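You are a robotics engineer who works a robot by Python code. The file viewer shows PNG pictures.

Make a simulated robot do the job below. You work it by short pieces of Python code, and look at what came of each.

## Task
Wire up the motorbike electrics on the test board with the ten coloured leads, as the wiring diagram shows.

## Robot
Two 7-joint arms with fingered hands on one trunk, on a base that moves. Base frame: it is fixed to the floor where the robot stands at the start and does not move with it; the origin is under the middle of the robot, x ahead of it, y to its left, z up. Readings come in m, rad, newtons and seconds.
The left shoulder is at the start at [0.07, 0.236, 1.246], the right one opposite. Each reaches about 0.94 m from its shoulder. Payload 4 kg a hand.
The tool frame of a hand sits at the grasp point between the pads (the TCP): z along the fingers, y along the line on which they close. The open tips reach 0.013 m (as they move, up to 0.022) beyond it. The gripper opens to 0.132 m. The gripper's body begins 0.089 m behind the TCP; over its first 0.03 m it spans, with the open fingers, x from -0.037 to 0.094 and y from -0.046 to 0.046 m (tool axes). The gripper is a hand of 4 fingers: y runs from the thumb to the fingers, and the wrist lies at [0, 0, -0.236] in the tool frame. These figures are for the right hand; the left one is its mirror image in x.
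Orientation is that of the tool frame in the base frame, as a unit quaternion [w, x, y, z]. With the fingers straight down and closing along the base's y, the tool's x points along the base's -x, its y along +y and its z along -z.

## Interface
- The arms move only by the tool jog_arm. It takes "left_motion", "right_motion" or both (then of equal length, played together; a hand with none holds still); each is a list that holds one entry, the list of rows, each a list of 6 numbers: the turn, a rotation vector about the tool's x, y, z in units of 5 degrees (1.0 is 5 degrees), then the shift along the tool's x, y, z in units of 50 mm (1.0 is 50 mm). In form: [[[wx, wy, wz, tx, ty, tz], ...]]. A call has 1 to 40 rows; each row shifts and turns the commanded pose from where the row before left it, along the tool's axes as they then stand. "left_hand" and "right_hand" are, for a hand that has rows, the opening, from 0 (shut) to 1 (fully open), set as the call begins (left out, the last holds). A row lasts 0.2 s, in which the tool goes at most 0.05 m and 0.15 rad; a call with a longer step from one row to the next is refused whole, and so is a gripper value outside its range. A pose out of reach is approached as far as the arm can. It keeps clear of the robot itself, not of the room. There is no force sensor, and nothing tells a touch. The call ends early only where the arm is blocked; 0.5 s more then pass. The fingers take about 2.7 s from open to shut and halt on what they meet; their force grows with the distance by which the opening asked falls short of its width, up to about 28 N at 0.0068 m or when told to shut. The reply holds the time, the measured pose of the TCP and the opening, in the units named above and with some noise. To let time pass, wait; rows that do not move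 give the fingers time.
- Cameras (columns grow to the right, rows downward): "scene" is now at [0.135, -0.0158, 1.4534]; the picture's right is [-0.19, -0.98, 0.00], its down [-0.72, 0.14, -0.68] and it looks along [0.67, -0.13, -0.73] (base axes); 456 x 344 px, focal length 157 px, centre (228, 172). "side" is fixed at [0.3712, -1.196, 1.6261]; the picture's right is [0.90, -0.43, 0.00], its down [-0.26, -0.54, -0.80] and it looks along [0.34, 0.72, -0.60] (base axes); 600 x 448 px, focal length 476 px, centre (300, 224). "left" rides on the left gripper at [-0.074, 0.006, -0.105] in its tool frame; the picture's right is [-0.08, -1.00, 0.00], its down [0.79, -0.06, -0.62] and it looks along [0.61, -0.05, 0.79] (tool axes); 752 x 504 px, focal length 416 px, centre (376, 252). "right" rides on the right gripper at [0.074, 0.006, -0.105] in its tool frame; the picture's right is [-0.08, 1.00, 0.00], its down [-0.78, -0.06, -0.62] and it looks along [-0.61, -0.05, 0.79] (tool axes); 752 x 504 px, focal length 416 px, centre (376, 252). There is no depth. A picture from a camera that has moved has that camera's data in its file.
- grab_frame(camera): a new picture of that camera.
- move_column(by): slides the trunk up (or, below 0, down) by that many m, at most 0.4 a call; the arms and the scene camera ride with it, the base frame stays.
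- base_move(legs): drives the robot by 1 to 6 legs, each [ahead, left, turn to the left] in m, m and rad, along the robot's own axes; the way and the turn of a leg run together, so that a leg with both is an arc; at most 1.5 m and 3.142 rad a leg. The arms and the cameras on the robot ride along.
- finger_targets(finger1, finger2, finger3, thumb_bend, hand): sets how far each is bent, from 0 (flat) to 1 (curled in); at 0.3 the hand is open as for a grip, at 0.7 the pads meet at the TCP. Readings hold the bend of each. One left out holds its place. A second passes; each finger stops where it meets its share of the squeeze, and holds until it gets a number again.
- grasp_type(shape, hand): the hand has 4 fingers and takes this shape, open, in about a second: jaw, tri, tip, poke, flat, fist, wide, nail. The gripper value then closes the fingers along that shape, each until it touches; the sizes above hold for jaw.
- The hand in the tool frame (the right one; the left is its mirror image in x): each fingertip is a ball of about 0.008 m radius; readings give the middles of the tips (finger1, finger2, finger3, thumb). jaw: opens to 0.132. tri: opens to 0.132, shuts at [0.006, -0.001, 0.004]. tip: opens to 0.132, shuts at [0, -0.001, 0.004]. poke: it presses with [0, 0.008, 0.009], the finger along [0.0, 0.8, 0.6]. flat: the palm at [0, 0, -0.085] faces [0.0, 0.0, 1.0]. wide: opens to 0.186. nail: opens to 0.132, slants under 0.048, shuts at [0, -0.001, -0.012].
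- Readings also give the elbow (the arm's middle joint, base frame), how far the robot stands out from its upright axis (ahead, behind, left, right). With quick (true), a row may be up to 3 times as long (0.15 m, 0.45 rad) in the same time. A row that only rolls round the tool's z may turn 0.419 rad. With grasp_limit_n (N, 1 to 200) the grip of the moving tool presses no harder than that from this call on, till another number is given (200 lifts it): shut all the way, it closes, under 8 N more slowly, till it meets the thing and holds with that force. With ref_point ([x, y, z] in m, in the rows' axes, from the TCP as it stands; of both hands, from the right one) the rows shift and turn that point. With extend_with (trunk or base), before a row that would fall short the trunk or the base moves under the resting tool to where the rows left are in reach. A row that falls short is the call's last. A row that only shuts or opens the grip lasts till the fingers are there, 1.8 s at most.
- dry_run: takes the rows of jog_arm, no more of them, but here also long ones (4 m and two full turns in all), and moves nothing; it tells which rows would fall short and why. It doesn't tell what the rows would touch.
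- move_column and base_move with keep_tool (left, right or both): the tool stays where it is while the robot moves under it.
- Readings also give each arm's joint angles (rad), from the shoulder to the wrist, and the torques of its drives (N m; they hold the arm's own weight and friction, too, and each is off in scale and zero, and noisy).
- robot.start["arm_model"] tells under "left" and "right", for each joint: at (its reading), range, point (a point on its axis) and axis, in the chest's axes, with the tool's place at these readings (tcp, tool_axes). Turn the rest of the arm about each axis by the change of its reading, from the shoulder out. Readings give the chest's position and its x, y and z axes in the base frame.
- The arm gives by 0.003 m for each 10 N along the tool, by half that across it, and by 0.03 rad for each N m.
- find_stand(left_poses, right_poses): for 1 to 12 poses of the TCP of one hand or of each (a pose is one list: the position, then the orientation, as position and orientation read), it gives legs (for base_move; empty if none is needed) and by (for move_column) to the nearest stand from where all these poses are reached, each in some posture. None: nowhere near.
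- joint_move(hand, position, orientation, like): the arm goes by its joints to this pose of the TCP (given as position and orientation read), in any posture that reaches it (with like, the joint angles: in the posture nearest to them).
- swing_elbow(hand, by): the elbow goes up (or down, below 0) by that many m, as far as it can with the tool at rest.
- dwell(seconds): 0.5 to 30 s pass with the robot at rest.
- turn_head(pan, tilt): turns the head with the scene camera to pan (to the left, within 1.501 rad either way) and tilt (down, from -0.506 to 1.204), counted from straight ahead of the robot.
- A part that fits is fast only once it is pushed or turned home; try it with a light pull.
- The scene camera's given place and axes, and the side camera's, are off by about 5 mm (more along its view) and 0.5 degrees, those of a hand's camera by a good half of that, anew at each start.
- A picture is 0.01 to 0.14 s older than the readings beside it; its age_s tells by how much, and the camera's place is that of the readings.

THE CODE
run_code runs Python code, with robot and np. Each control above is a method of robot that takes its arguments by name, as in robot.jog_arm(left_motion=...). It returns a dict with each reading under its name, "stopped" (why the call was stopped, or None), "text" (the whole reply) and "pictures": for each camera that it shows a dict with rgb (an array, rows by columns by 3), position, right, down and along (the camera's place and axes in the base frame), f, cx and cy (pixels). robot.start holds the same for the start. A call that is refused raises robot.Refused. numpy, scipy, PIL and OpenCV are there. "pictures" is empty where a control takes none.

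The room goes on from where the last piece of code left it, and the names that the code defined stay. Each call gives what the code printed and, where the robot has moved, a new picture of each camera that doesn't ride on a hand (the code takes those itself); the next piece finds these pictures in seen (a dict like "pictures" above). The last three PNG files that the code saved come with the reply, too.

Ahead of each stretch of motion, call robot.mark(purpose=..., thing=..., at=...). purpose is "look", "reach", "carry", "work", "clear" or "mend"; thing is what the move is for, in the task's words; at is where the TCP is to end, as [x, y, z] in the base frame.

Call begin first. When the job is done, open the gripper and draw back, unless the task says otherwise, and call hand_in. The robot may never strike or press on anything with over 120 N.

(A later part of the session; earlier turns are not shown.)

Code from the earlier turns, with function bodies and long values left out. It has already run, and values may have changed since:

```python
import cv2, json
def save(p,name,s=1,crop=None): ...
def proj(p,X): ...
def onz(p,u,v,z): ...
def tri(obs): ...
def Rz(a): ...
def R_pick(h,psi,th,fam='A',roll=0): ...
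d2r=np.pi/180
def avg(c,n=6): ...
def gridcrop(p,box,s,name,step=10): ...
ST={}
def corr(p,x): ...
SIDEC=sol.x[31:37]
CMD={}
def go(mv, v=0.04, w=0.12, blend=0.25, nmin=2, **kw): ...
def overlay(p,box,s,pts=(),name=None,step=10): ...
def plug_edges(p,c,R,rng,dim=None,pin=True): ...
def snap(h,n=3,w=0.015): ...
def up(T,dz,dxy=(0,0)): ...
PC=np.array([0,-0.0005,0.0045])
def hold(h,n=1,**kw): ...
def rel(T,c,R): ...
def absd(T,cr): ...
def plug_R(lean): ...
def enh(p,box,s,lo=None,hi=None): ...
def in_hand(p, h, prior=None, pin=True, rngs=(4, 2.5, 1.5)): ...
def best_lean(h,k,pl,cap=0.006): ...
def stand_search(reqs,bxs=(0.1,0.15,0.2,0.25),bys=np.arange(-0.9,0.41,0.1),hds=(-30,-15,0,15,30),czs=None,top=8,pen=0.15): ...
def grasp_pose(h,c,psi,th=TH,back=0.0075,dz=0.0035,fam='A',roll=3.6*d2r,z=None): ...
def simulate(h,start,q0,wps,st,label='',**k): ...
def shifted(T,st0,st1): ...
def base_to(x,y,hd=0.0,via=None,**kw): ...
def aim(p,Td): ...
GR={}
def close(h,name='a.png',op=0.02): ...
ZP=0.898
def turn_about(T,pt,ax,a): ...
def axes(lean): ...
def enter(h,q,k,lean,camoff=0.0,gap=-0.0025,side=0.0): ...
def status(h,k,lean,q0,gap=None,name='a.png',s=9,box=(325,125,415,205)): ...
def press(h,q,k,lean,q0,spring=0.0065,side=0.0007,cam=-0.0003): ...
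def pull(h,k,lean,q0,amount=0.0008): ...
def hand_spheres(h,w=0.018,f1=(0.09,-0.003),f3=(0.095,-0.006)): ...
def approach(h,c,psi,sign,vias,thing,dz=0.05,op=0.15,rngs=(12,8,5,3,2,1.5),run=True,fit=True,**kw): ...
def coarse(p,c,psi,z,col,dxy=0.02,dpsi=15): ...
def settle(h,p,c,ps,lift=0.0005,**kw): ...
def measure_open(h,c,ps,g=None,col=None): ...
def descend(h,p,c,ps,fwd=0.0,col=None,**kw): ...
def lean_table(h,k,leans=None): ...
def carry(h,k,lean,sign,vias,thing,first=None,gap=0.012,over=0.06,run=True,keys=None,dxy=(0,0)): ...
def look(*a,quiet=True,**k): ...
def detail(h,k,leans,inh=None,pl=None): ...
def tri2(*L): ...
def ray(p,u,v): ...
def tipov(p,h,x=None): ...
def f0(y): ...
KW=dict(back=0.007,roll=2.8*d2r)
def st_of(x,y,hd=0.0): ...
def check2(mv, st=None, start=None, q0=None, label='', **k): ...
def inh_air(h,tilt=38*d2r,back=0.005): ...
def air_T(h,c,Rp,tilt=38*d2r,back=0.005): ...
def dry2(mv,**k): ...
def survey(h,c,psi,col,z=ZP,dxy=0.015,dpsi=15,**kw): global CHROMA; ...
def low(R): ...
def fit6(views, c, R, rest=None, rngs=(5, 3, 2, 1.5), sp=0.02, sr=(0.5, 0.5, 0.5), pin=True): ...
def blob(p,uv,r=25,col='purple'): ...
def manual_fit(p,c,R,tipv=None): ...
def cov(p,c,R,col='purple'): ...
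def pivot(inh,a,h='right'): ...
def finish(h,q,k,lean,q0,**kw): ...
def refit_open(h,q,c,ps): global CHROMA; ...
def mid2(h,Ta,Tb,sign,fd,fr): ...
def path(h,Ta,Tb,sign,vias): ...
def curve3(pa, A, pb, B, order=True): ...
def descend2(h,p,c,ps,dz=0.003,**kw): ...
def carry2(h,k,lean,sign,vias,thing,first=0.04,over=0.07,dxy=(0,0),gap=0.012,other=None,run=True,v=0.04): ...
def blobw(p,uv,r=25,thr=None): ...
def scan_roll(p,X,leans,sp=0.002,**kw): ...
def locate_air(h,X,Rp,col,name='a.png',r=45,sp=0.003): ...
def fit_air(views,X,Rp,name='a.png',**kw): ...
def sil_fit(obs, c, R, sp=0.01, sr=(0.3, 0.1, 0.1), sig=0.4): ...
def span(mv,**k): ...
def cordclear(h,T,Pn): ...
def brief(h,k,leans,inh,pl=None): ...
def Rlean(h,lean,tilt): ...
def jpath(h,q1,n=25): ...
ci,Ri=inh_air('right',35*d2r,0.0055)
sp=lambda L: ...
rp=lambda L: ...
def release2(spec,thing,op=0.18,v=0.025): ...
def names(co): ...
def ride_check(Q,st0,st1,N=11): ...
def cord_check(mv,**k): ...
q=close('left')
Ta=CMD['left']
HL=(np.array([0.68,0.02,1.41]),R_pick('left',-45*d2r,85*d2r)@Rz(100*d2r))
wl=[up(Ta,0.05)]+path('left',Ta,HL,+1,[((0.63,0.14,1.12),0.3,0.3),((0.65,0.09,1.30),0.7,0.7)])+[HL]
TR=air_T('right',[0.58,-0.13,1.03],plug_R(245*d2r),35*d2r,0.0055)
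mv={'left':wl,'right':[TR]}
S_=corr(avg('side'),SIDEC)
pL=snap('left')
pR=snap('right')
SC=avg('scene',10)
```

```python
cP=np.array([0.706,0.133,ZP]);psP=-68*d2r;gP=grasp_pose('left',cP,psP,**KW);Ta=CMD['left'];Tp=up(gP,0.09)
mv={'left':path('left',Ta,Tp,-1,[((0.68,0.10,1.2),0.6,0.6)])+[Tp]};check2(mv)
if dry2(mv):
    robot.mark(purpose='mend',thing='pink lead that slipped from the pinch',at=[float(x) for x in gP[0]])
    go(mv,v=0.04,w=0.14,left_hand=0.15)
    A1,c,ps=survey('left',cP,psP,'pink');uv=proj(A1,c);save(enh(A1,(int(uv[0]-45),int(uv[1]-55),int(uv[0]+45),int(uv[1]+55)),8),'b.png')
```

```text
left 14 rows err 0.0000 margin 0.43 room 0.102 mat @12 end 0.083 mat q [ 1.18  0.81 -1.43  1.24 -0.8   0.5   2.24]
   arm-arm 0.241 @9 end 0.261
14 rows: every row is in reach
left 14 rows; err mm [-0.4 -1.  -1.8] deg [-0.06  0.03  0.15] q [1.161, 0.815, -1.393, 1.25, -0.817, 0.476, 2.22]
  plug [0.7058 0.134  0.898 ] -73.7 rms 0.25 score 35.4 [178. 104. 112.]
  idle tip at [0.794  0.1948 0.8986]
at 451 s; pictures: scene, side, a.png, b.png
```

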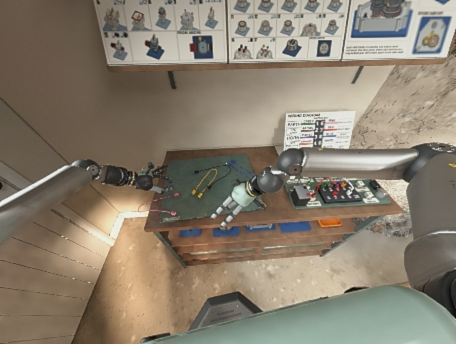

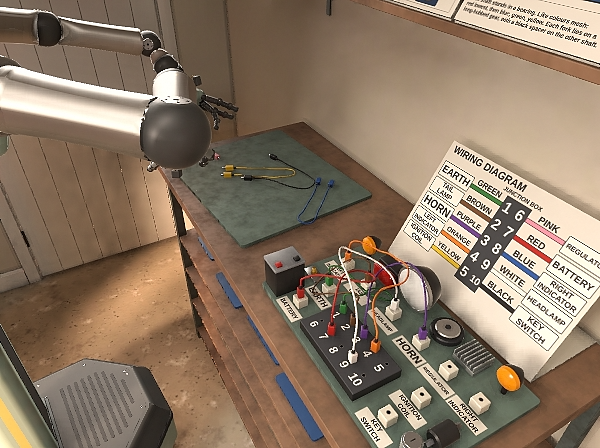

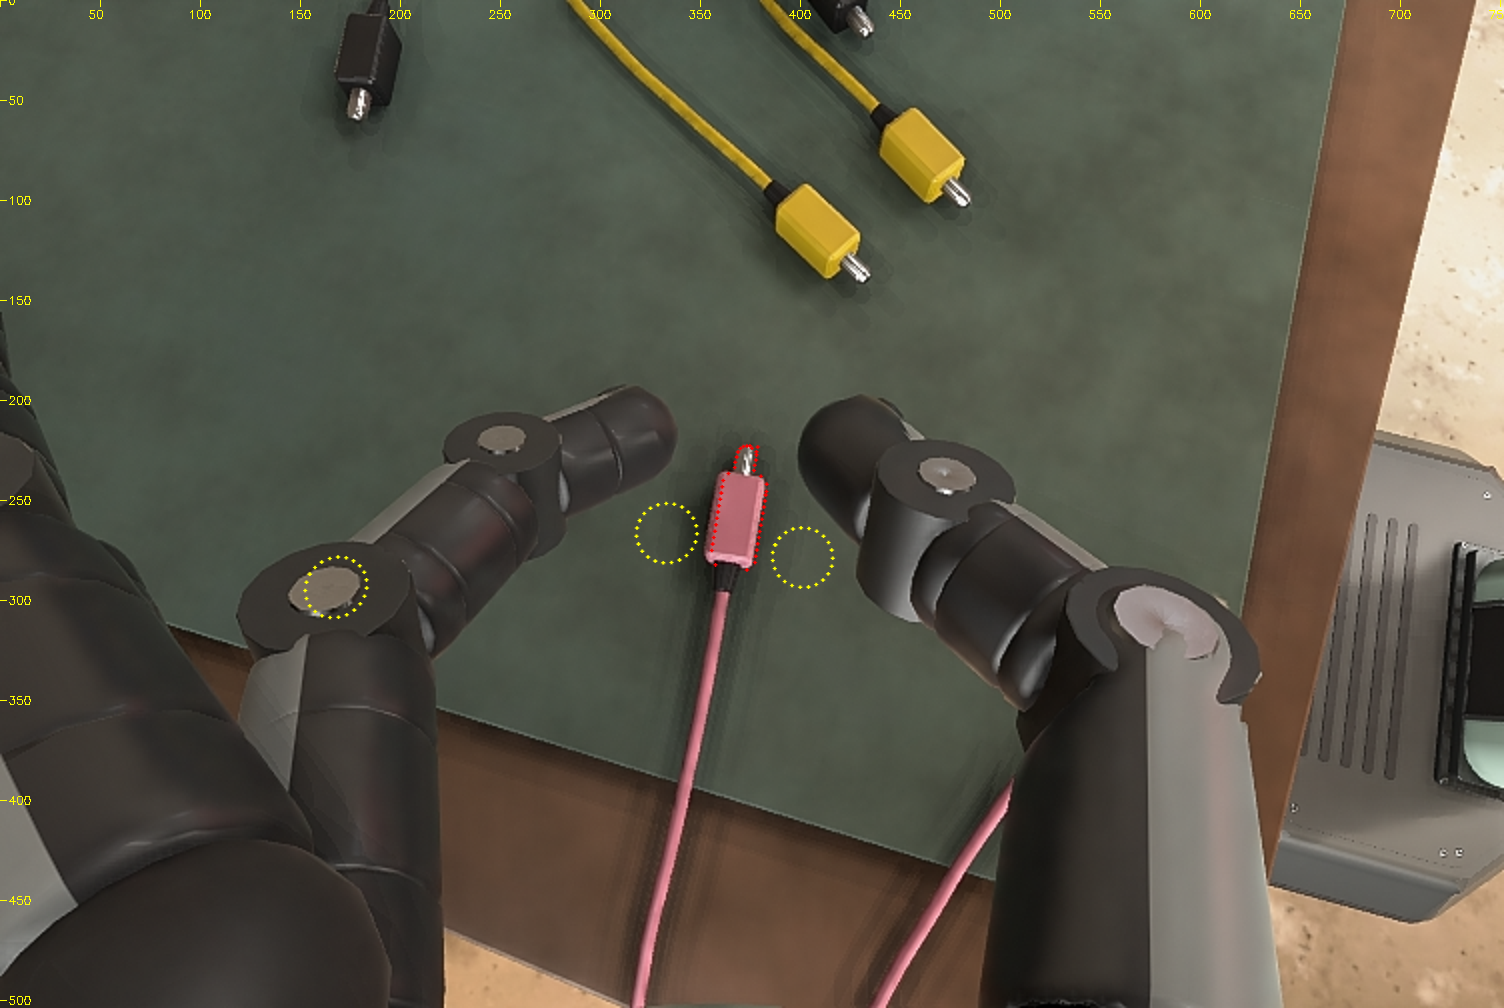

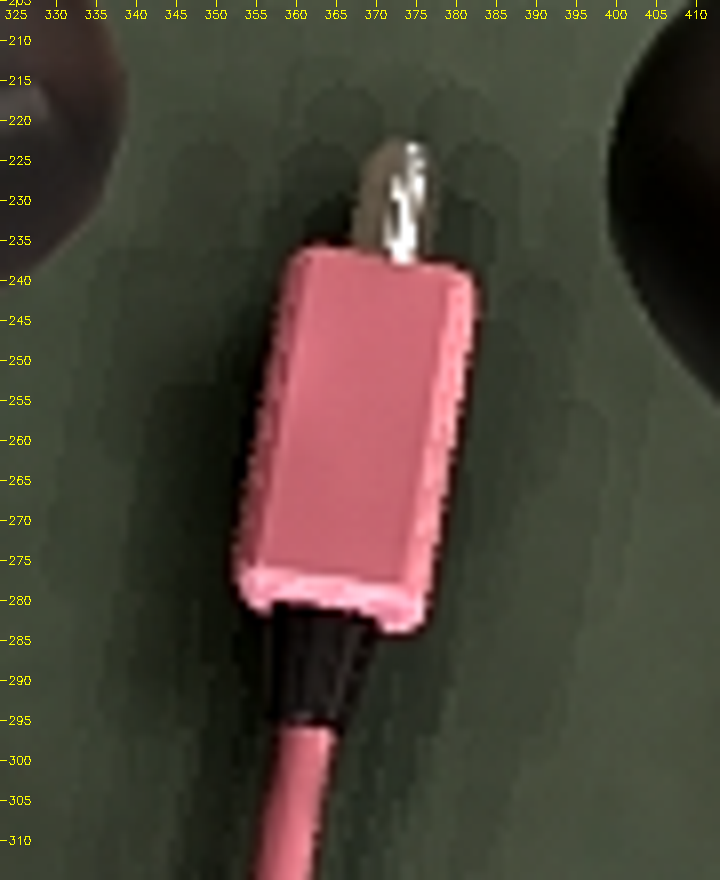

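```python
c=c+np.array([0.0005,0,0]);print(ST['left_joint torques'])
q,d,rms=descend2('left',A1,c,ps,dz=0.0023,back=0.006,roll=2.8*d2r);print(rms,ST['left_fingertips'])
```

```text
[18.93, 5.46, 7.99, 2.67, 0.99, 0.78, -0.09]
left 8 rows; err mm [-0.4 -1.4 -0.2] deg [ 0.06  0.2  -0.17] q [1.131, 0.604, -1.543, 0.85, -0.803, 0.681, 1.981]
  at [ 0.  -0.4  1.6] tau [18.44, 4.36, 5.2, 0.8, 0.53, 0.52, -0.21]
  open fit [0.7064 0.1346 0.898 ] -74.3 0.55 size z 0.9013
  pinch in plug frame mm [-5.2 -0.4  3.9]
0.5536169076420686 [[-0.0225, 0.1021, -0.0119], [0.0, 0.018, 0.0044], [0.023, 0.1029, -0.0119], [0.0003, -0.0194, 0.0026]]
at 454 s; pictures: scene, side, b.png
```

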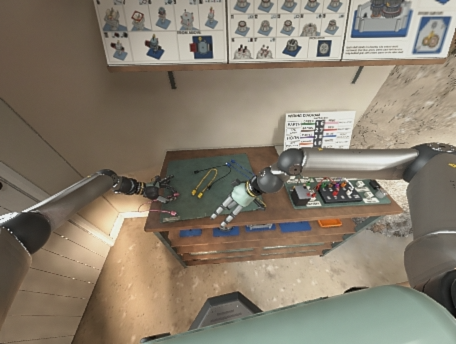

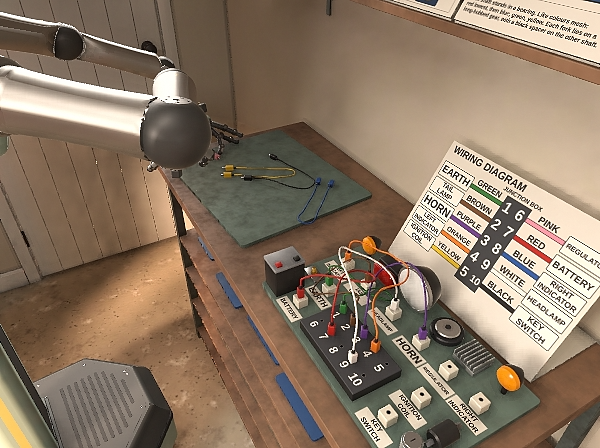

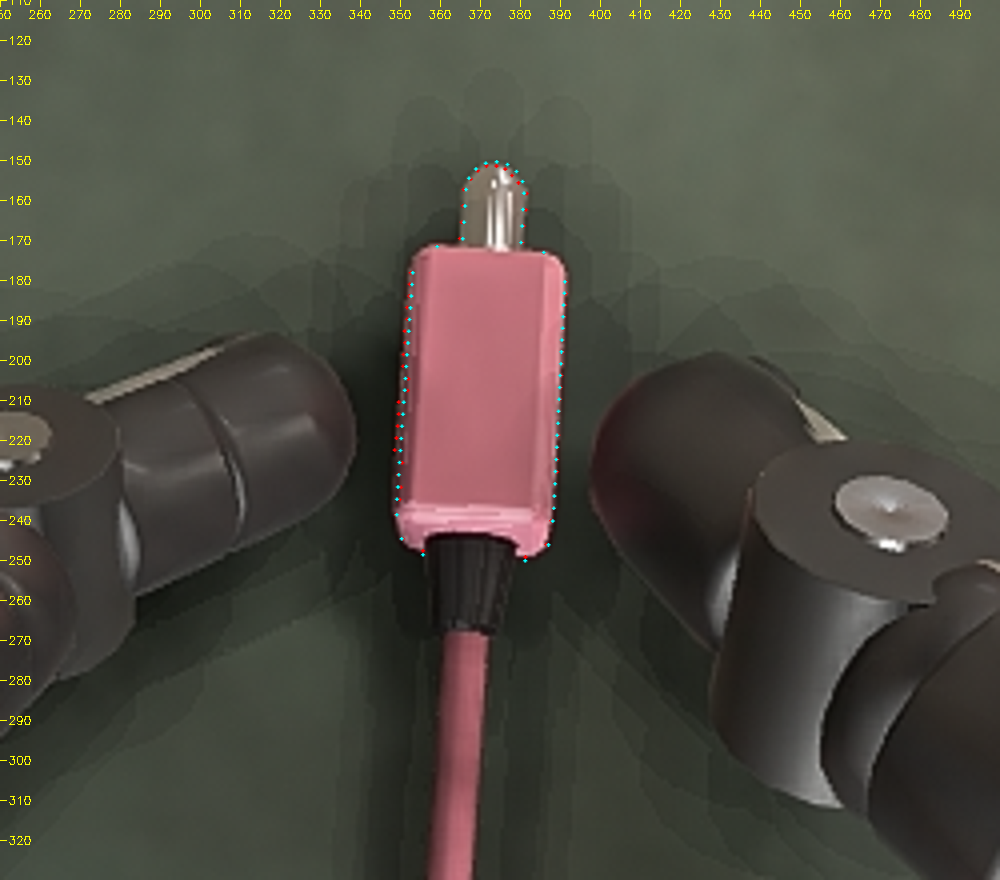

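```python
q=close('left');print(ST['left_fingertips'])
```

```text
closed: open 0.0108 [-1.  -0.8 -0.  -0.   0.  -2.2] rms 0.29 bias 0.86
[[-0.0229, 0.0944, -0.0056], [-0.0001, 0.01, 0.0043], [0.0223, 0.0977, -0.0081], [-0.0001, -0.0141, 0.002]]
at 455 s; pictures: scene, side, a.png
```

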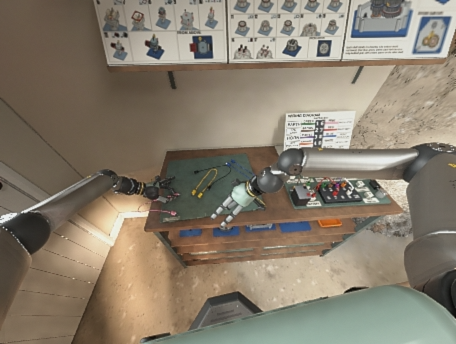

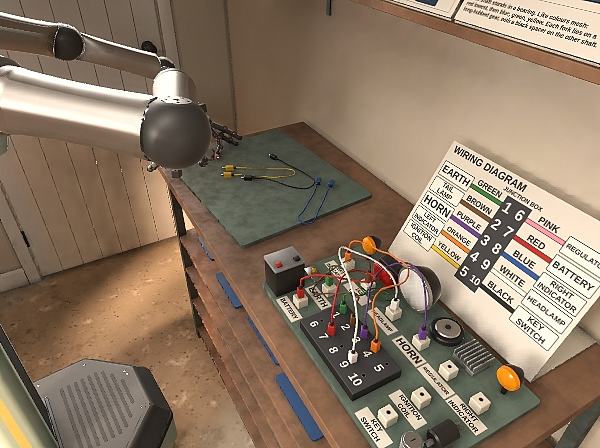

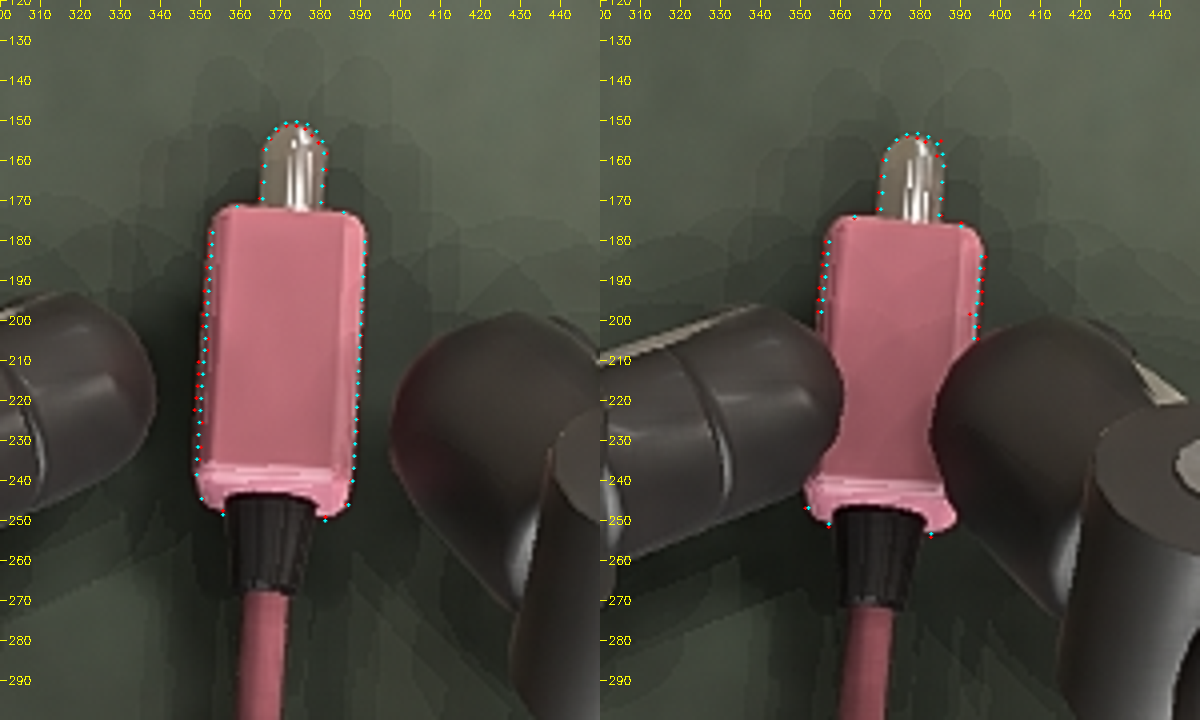

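```python
robot.mark(purpose='carry',thing='pink lead',at=[float(x) for x in HL[0]])
go({'left':[up(CMD['left'],0.05)]},v=0.012)
pL=snap('left');cl,Rl,E=in_hand(pL,'left');print(ST['left_opening'],ST['left_fingertips'],np.round(E['x']*[1e3,1e3,1e3,57,57,57],1),E['rms'],E['bias'])
bx=(320,130,430,280);save(np.hstack([overlay(pL,bx,6,[(E['e'],(255,0,0)),(E['uv'],(0,255,255))]),enh(pL,bx,6)]),'a.png')
```

```text
left 6 rows; err mm [ 0.   0.2 -1. ] deg [0.13 0.2  0.02] q [1.192, 0.696, -1.515, 1.023, -0.838, 0.625, 2.061]
0.0095 [[-0.0225, 0.0765, 0.0038], [0.0001, 0.0104, 0.0053], [0.0224, 0.0801, 0.0032], [-0.0001, -0.015, 0.0027]] [-0.6 -1.2 -0.   0.2  0.  -1.6] 0.3323672760663572 0.5786176304688814
at 457 s; pictures: scene, side, a.png
```

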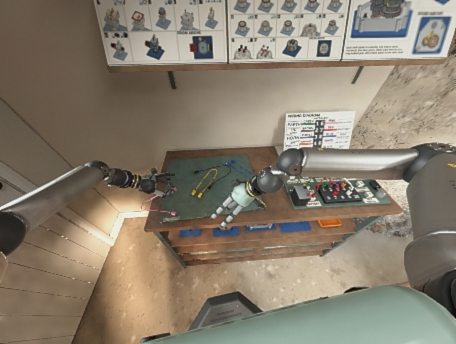

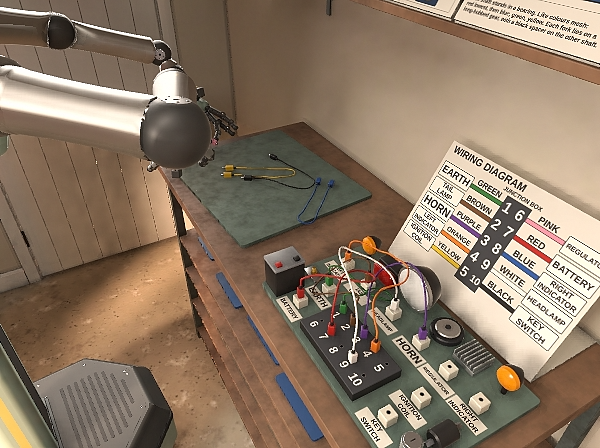

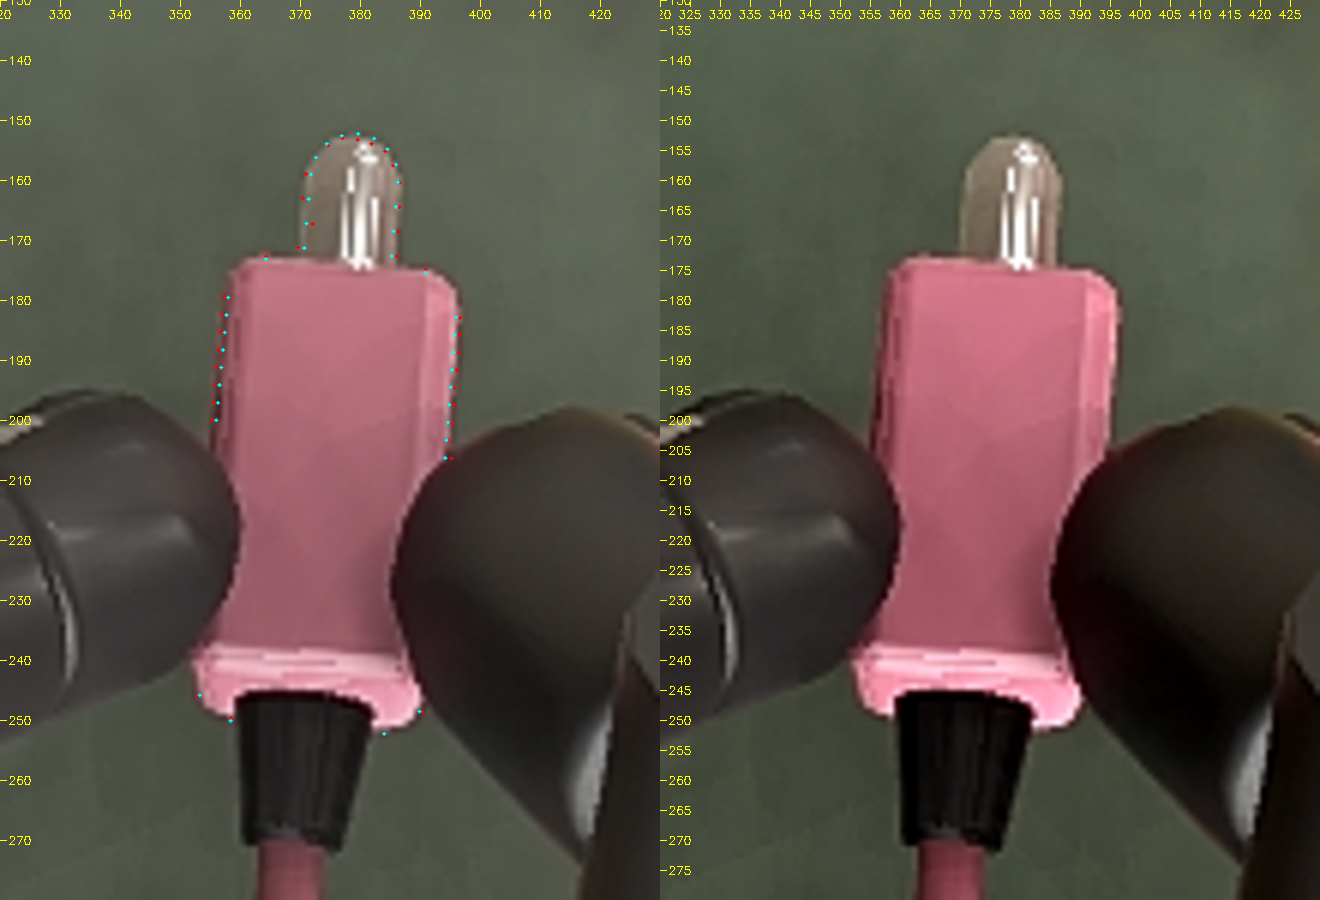

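```python
Ta=CMD['left']
HL=(np.array([0.69,0.03,1.41]),R_pick('left',-50*d2r,85*d2r)@Rz(100*d2r))
mv={'left':path('left',Ta,HL,+1,[((0.69,0.13,1.12),0.25,0.25),((0.68,0.09,1.30),0.7,0.7)])+[HL]};check2(mv)
if dry2(mv):
    r=go(mv,v=0.025,w=0.09)
    S_=corr(avg('side'),SIDEC);pL=snap('left');pR=snap('right')
    gridcrop(S_,(80,0,360,220),4,'a.png',20)
    save(np.hstack([pL['rgb'],pR['rgb']]),'b.png');print(ST['time_s'],ST['left_opening'])
```

```text
left 15 rows err 0.0000 margin 0.53 room 0.093 mat @1 end 0.215 shelf q [ 1.45  1.07 -1.21  1.99 -0.34  0.15  1.43]
   arm-arm 0.253 @4 end 0.286
15 rows: every row is in reach
left 23 rows; err mm [ 0.6 -0.2  0.4] deg [-0.19  0.09 -0.14] q [1.417, 1.066, -1.166, 1.988, -0.356, 0.15, 1.424]
461.8 0.0095
at 463 s; pictures: scene, side, a.png, b.png
```

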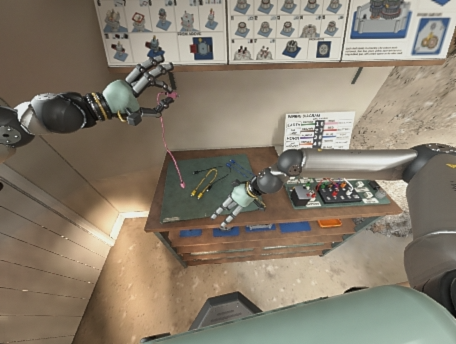

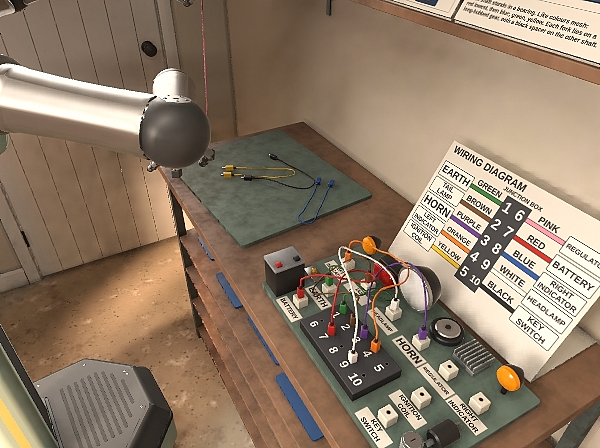

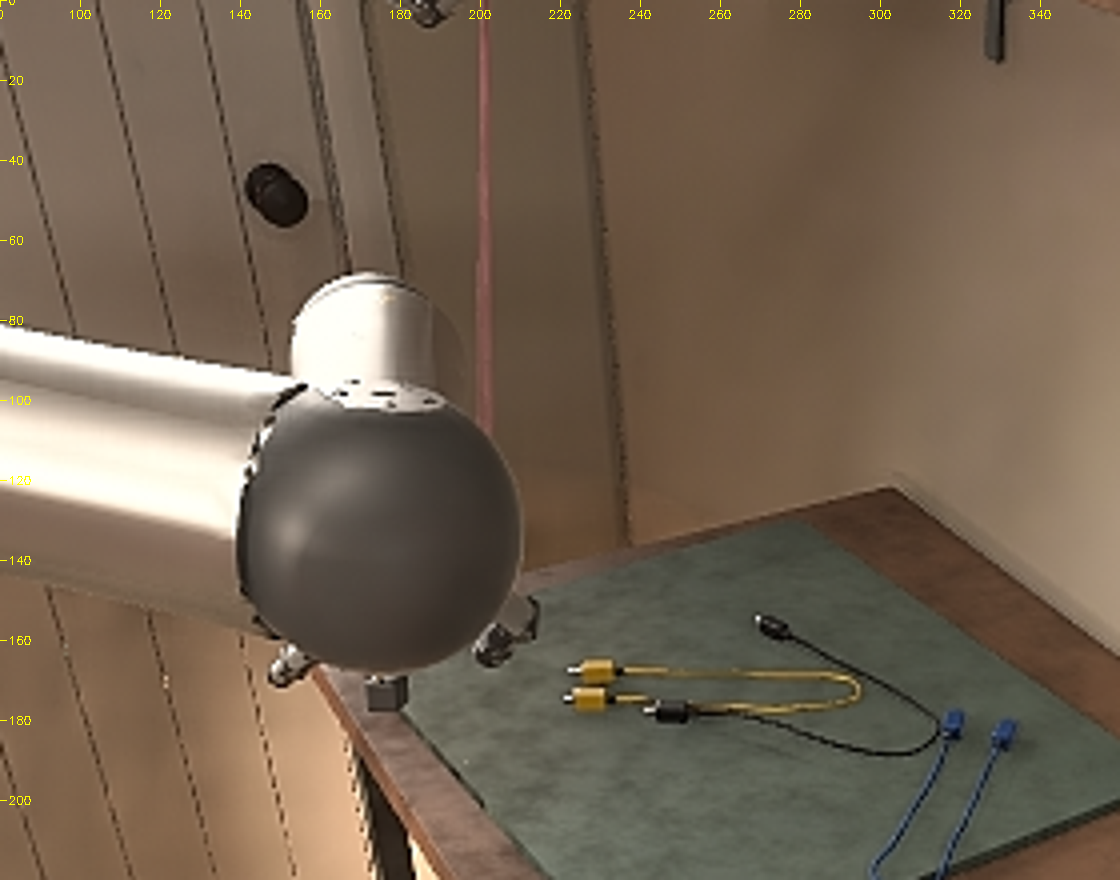

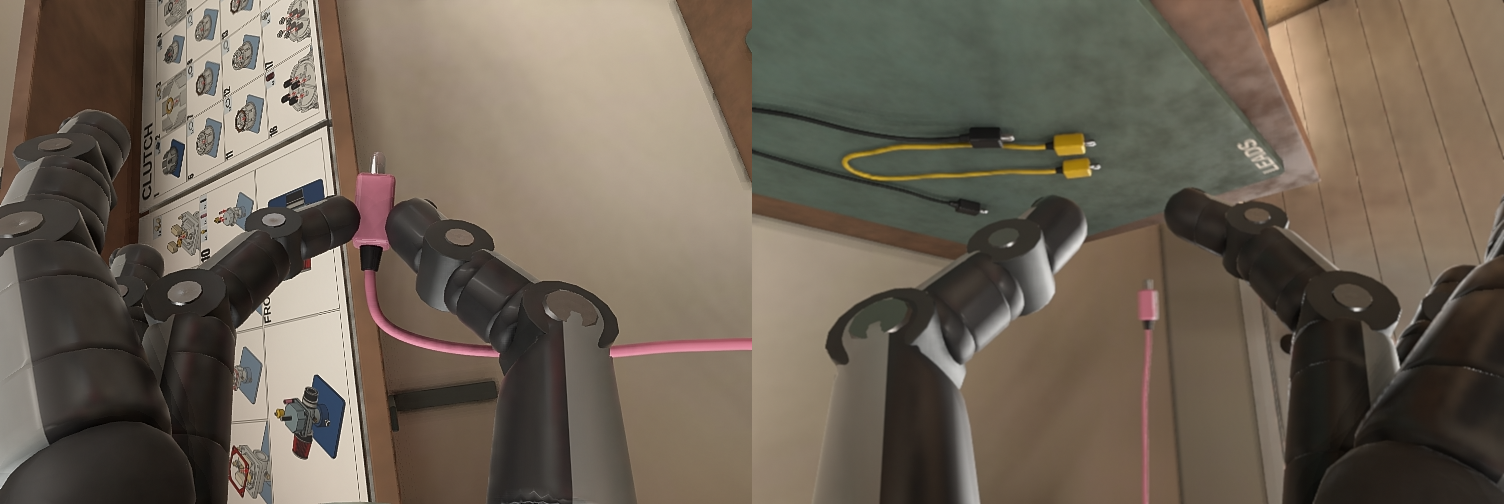

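```python
SC=avg('scene',8);pR=snap('right')
a=blob(SC,(183,186),8,'pink');b=blob(pR,(397,305),22,'pink');X,e=tri([(SC,*a),(pR,*b)]);print(a,b,X,e,proj(S_,X))
save(np.hstack([enh(pR,(367,268,427,338),12),enh(SC,(170,172,196,200),30)]),'a.png')
for l in (205,225,245,265,285):
    c6,R6,Es,I=fit6([pR],X,plug_R(l*d2r),rngs=(3,2,1.5),sp=0.002,sr=(0.5,0.1,0.1));print(np.round(c6,4),np.round(R6[:,0],2),round(np.arctan2(R6[1,2],R6[0,2])/d2r%360,1),I)
```

```text
[183.2 180.4] [398.88 285.78] [0.6791 0.067  1.0186] [array([-0.8,  3.1]), array([-13.6,  11.2])] [211.3684 132.0243]
[0.6811 0.0659 1.0186] [ 0.02 -0.01 -1.  ] 200.9 {'rms': array([0.08]), 'bias': np.float64(0.04), 'sd': array([ 1. ,  1.8,  2. , 28.3,  4.6,  3.9]), 'cost': np.float64(1.1)}
[0.6791 0.067  1.0185] [ 0.04 -0.02 -1.  ] 225.4 {'rms': array([0.08]), 'bias': np.float64(-0.0), 'sd': array([ 1.4,  1.9,  2. , 22.5,  5.5,  2.7]), 'cost': np.float64(0.5)}
[0.6795 0.0668 1.0186] [ 0.03 -0.02 -1.  ] 251.2 {'rms': array([0.03]), 'bias': np.float64(0.01), 'sd': array([ 1.6,  1.9,  2. , 20.4,  5.7,  2.6]), 'cost': np.float64(0.2)}
[0.6789 0.0671 1.0185] [ 0.03 -0.02 -1.  ] 262.2 {'rms': array([0.04]), 'bias': np.float64(-0.0), 'sd': array([ 1.4,  1.9,  2. , 23.3,  5.4,  3.1]), 'cost': np.float64(0.2)}
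[0.681  0.0659 1.0186] [ 0.01 -0.01 -1.  ] 285.8 {'rms': array([0.08]), 'bias': np.float64(0.04), 'sd': array([ 1. ,  1.8,  2. , 28.5,  4.3,  4.2]), 'cost': np.float64(1.1)}
at 466 s; pictures: a.png
```

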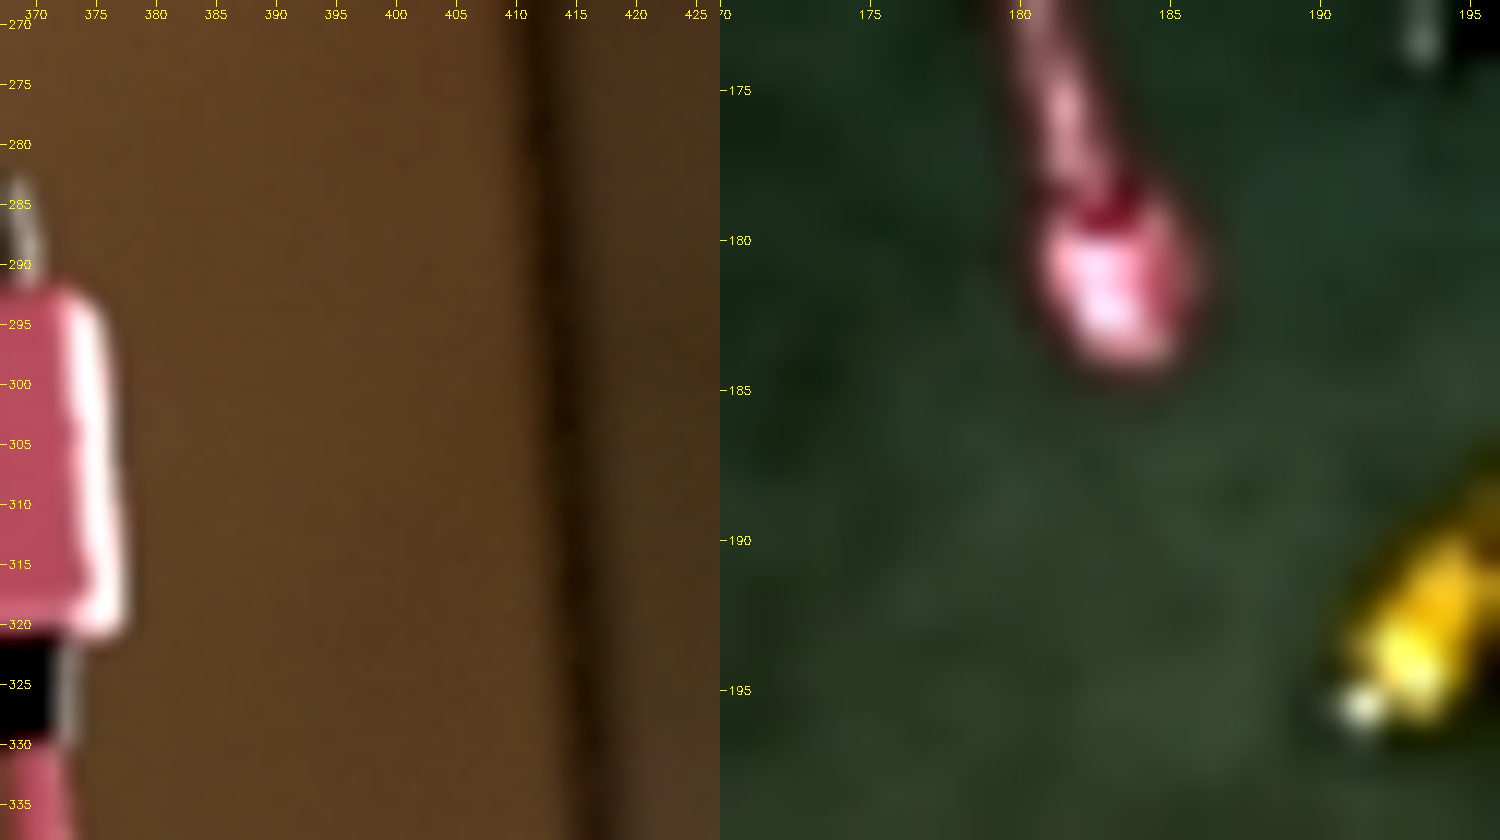

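```python
def blobp(p,uv,r=25):
    im=p['rgb'].astype(float);u0,v0=int(uv[0]),int(uv[1]);a=im[max(v0-r,0):v0+r,max(u0-r,0):u0+r];g=(a[...,0]+a[...,2])/2-a[...,1]
    m=(g>0.5*(np.median(g)+np.percentile(g,99))).astype(np.uint8);d=cv2.distanceTransform(m,cv2.DIST_L2,3);m2=d>0.5*d.max();v,u=np.nonzero(m2)
    return np.array([u.mean()+max(u0-r,0)+0.5,v.mean()+max(v0-r,0)+0.5])
SC=avg('scene',8);pR=snap('right')
a=blobp(SC,(183,181),8);b=blobp(pR,(368,305),30);X,e=tri([(SC,*a),(pR,*b)]);print(a,b,X,e,proj(S_,X))
save(np.hstack([enh(pR,(338,268,398,338),12),enh(SC,(170,168,196,196),30)]),'a.png')
```

```text
[183.1 180.8] [366.6143 306.9714] [0.6935 0.0643 1.024 ] [array([ 0.2, -0.5]), array([ 2.3, -1.6])] [216.2058 129.7199]
at 466 s; pictures: a.png
```

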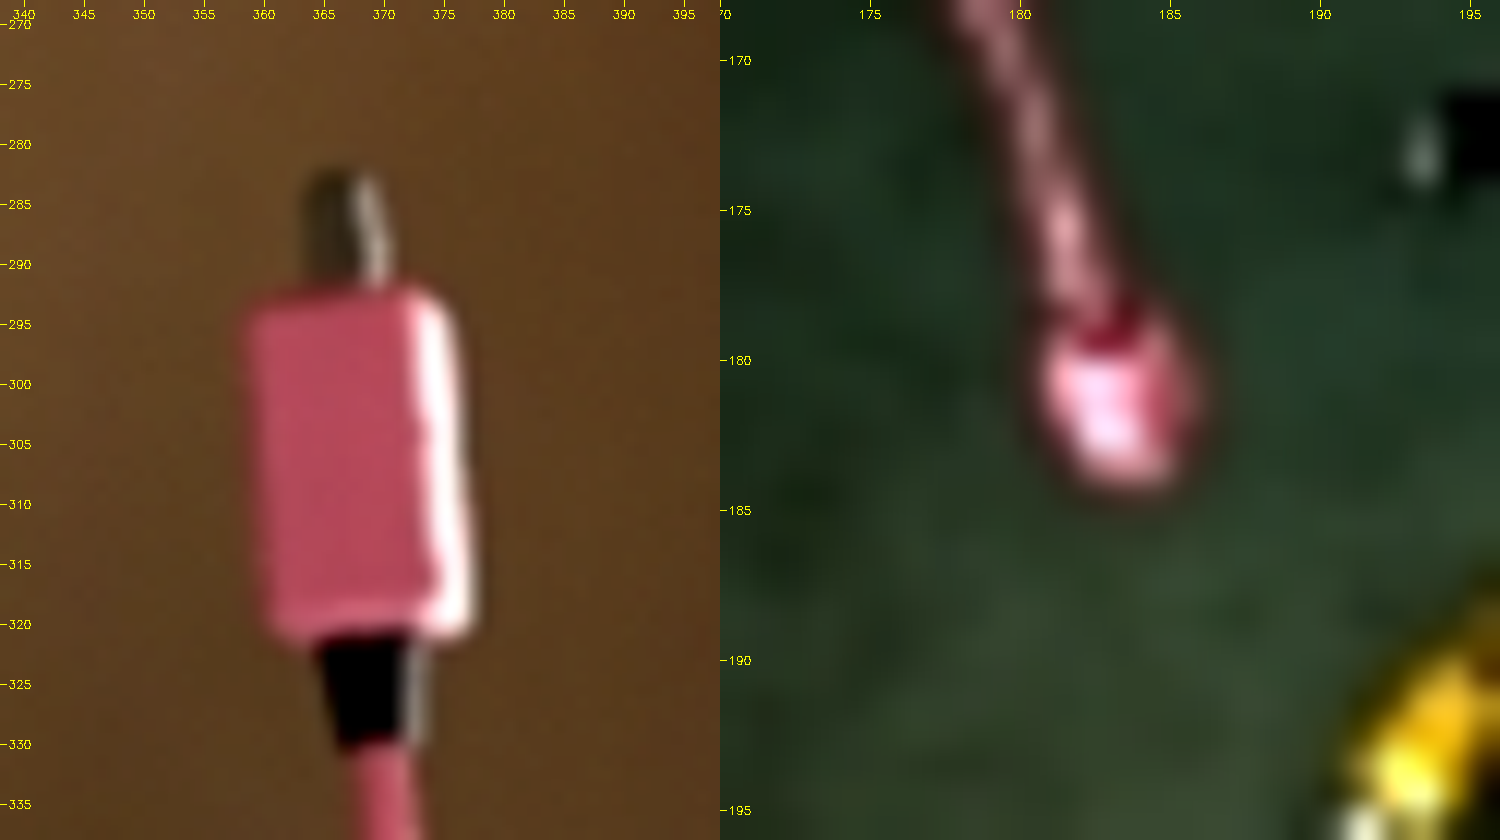

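```python
o_,d_=ray(pR,367.8,306.8);X=o_+d_*((X-o_)@d_);print(X,np.degrees(np.arctan2(-d_[1],-d_[0]))%360)
L=251*d2r;hv,sv=axes(L)
Tc=air_T('right',X,plug_R(L),35*d2r,0.0055);Tp=(Tc[0]+0.035*hv,Tc[1])
mv={'right':[Tp]};check2({'right':[Tp,Tc]})
if dry2(mv):
    robot.mark(purpose='reach',thing='free plug of the pink lead',at=[float(x) for x in Tc[0]])
    go(mv,v=0.03)
    P1=snap('right');uv=blobp(P1,proj(P1,X),45);print(uv,proj(P1,X));bb=(int(uv[0]-40),int(uv[1]-60),int(uv[0]+40),int(uv[1]+55))
    save(enh(P1,bb,8),'a.png')
```

```text
[0.6945 0.064  1.0252] 240.7281408589168
 right 8 rows err 0.0000 margin 0.36 room 0.122 mat @6 end 0.121 mat q [ 1.46  0.28 -1.68  1.42 -0.8  -0.1   0.01]
   arm-arm 0.121 @7 end 0.121
7 rows: every row is in reach
right 8 rows; err mm [-0.3 -1.5  1.1] deg [ 0.22 -0.06  0.12] q [1.428, 0.408, -1.623, 1.576, -0.84, -0.168, 0.0]
[367.6102 240.6543] [378.3162 238.0031]
at 468 s; pictures: scene, side, a.png
```

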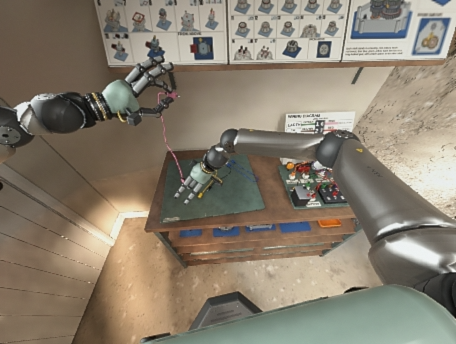

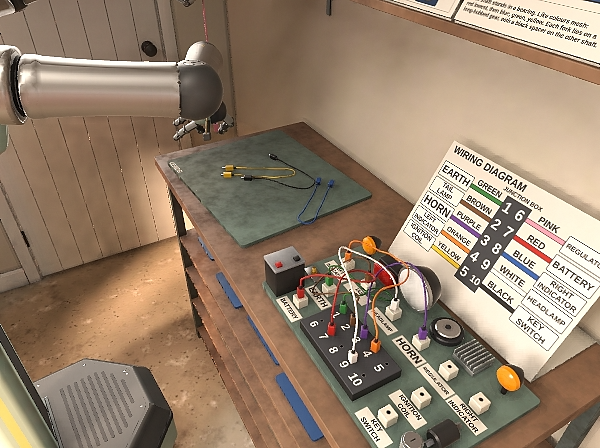

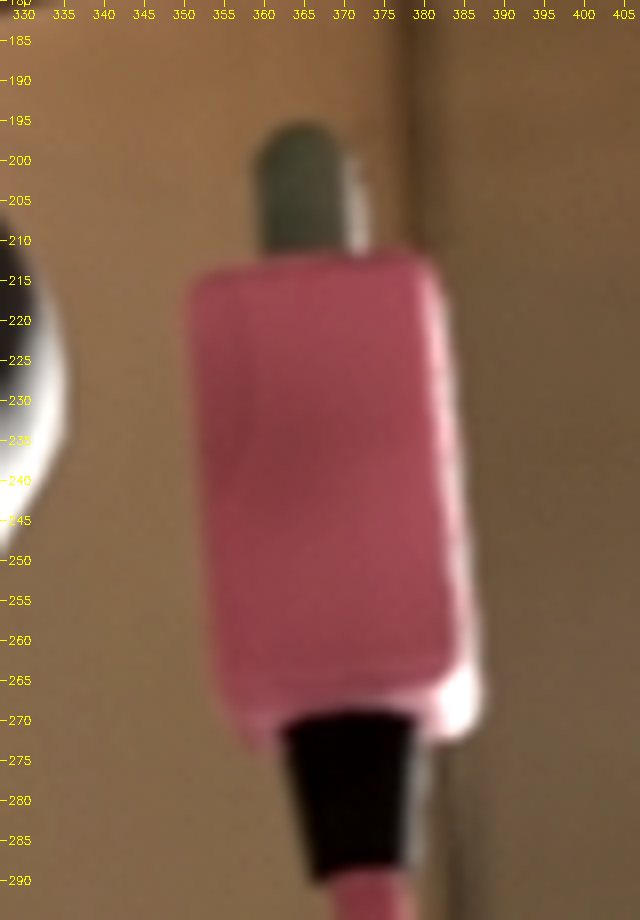

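```python
OB1=[(P1,'f',(350.2,219),184),(P1,'r',(353.4,265),184),(P1,'f',(382.6,217),6),(P1,'r',(387.2,264),6),(P1,'p',(365,195.2),94),(P1,'f',(367,211.9),95),(P1,'r',(360,274.2),270)]
cc,RR=sil_fit(OB1,X,plug_R(L),sp=0.02,sr=(0.1,0.05,0.05))
o_,d_=ray(P1,368,242);X2=cc-0.001*d_
Tc=aim(P1,air_T('right',X2,RR,35*d2r,0.0055));go({'right':[Tc]},v=0.012)
P2=snap('right');cw,Rw=absd(P2['T'],(ci,Ri));E=plug_edges(P2,cw,Rw,1.5)
save(np.hstack([enh(P2,bx,6),overlay(P2,bx,6,[(E['uv'],(0,255,255))])]),'a.png')
```

```text
at [0.7022 0.0727 1.0236] axis [ 0.031 -0.022 -0.999] face 257.9 res [-0.  -0.1  0.  -0.2  0.   0.1  0.1] sd [0.5 1.2 0.5 1.5 1.4 0.5]
right 6 rows; err mm [-1.9 -1.8  1. ] deg [-0.09  0.    0.03] q [1.452, 0.253, -1.649, 1.347, -0.845, -0.051, -0.148]
at 470 s; pictures: scene, side, a.png
```

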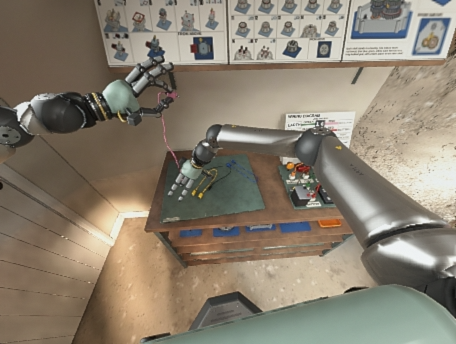

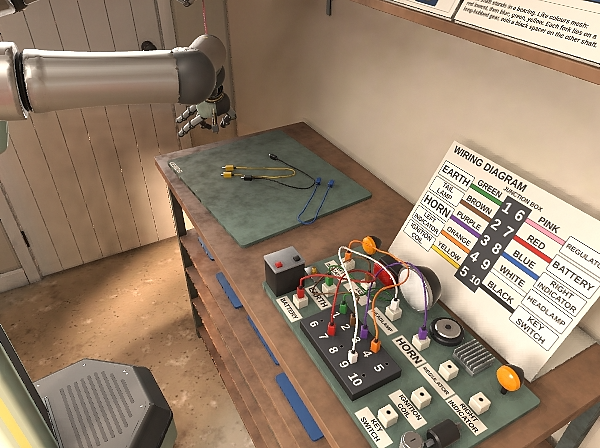

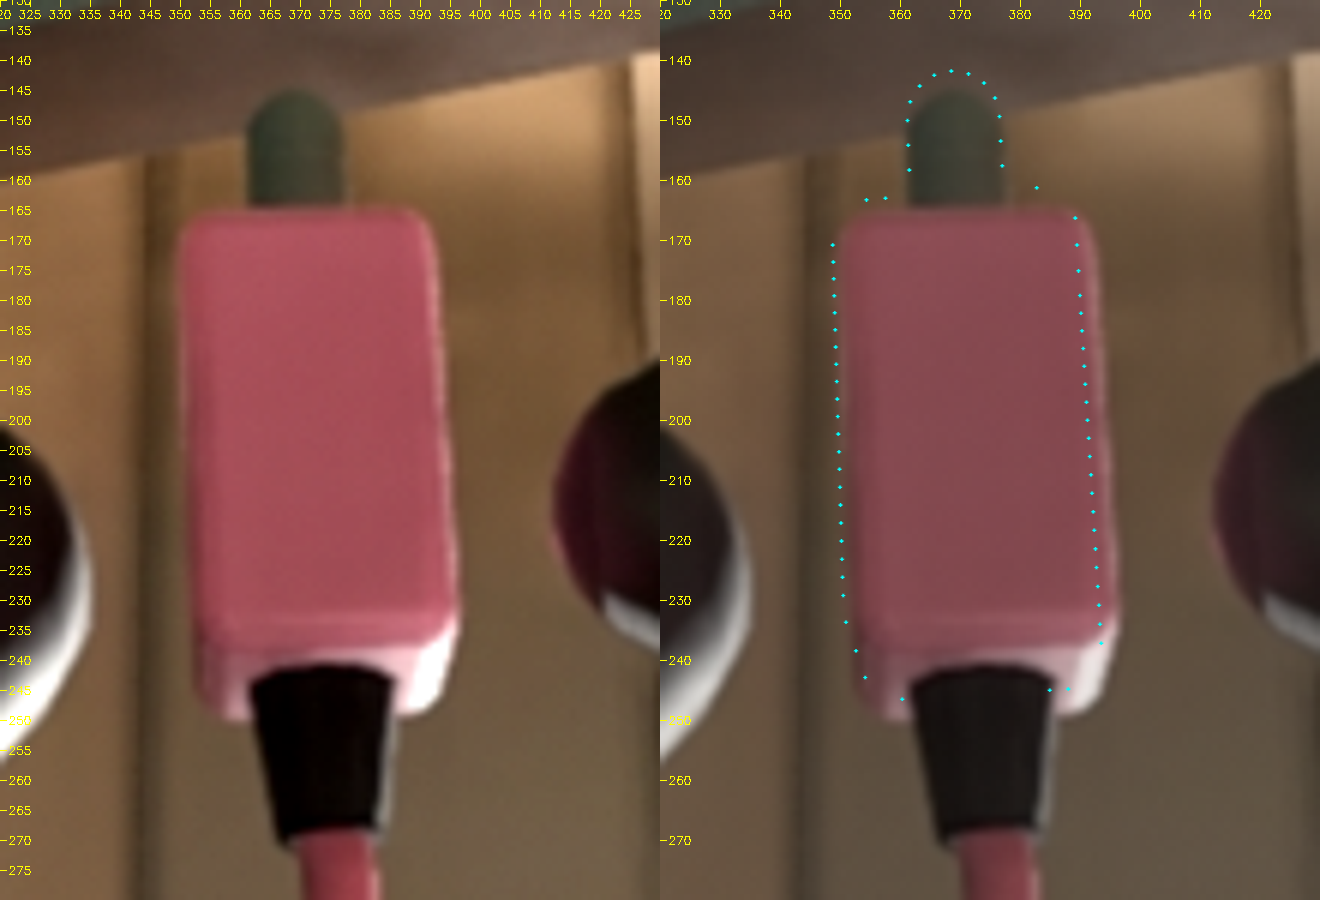

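```python
OB2=[(P2,'f',(349.9,171),182),(P2,'r',(352.2,235),182),(P2,'f',(392.8,171),3),(P2,'r',(396.4,231),3),(P2,'p',(369.3,144.9),91),(P2,'f',(371,164.6),90),(P2,'r',(359,250.0),270)]
c2,R2=sil_fit(OB2,X2,RR,sp=0.02,sr=(0.1,0.05,0.05));c0,R0_=rel(P2['T'],c2,R2);print('pinch in plug frame',np.round(R0_.T@(PC-c0)*1000,1))
hold('right',1,right_hand=0.02);P5=snap('right');print(ST['right_opening'],np.round(ST['right_fingertips'],4))
cw,Rw=absd(P5['T'],(c0,R0_));E=plug_edges(P5,cw,Rw,1.5)
save(np.hstack([enh(P5,bx,6),overlay(P5,bx,6,[(E['uv'],(0,255,255))])]),'a.png')
```

```text
at [0.7    0.0728 1.0242] axis [ 0.024 -0.049 -0.999] face 262.7 res [-0.1  0.1 -0.1  0.1 -0.   0.1  0. ] sd [0.2 0.8 0.4 1.2 1.1 0.3]
pinch in plug frame [-4.6  0.5  1.2]
0.009 [[ 0.0229  0.0937 -0.0049]
 [ 0.      0.0112  0.005 ]
 [-0.0234  0.0912 -0.0027]
 [-0.0001 -0.013   0.0028]]
at 471 s; pictures: scene, side, a.png
```

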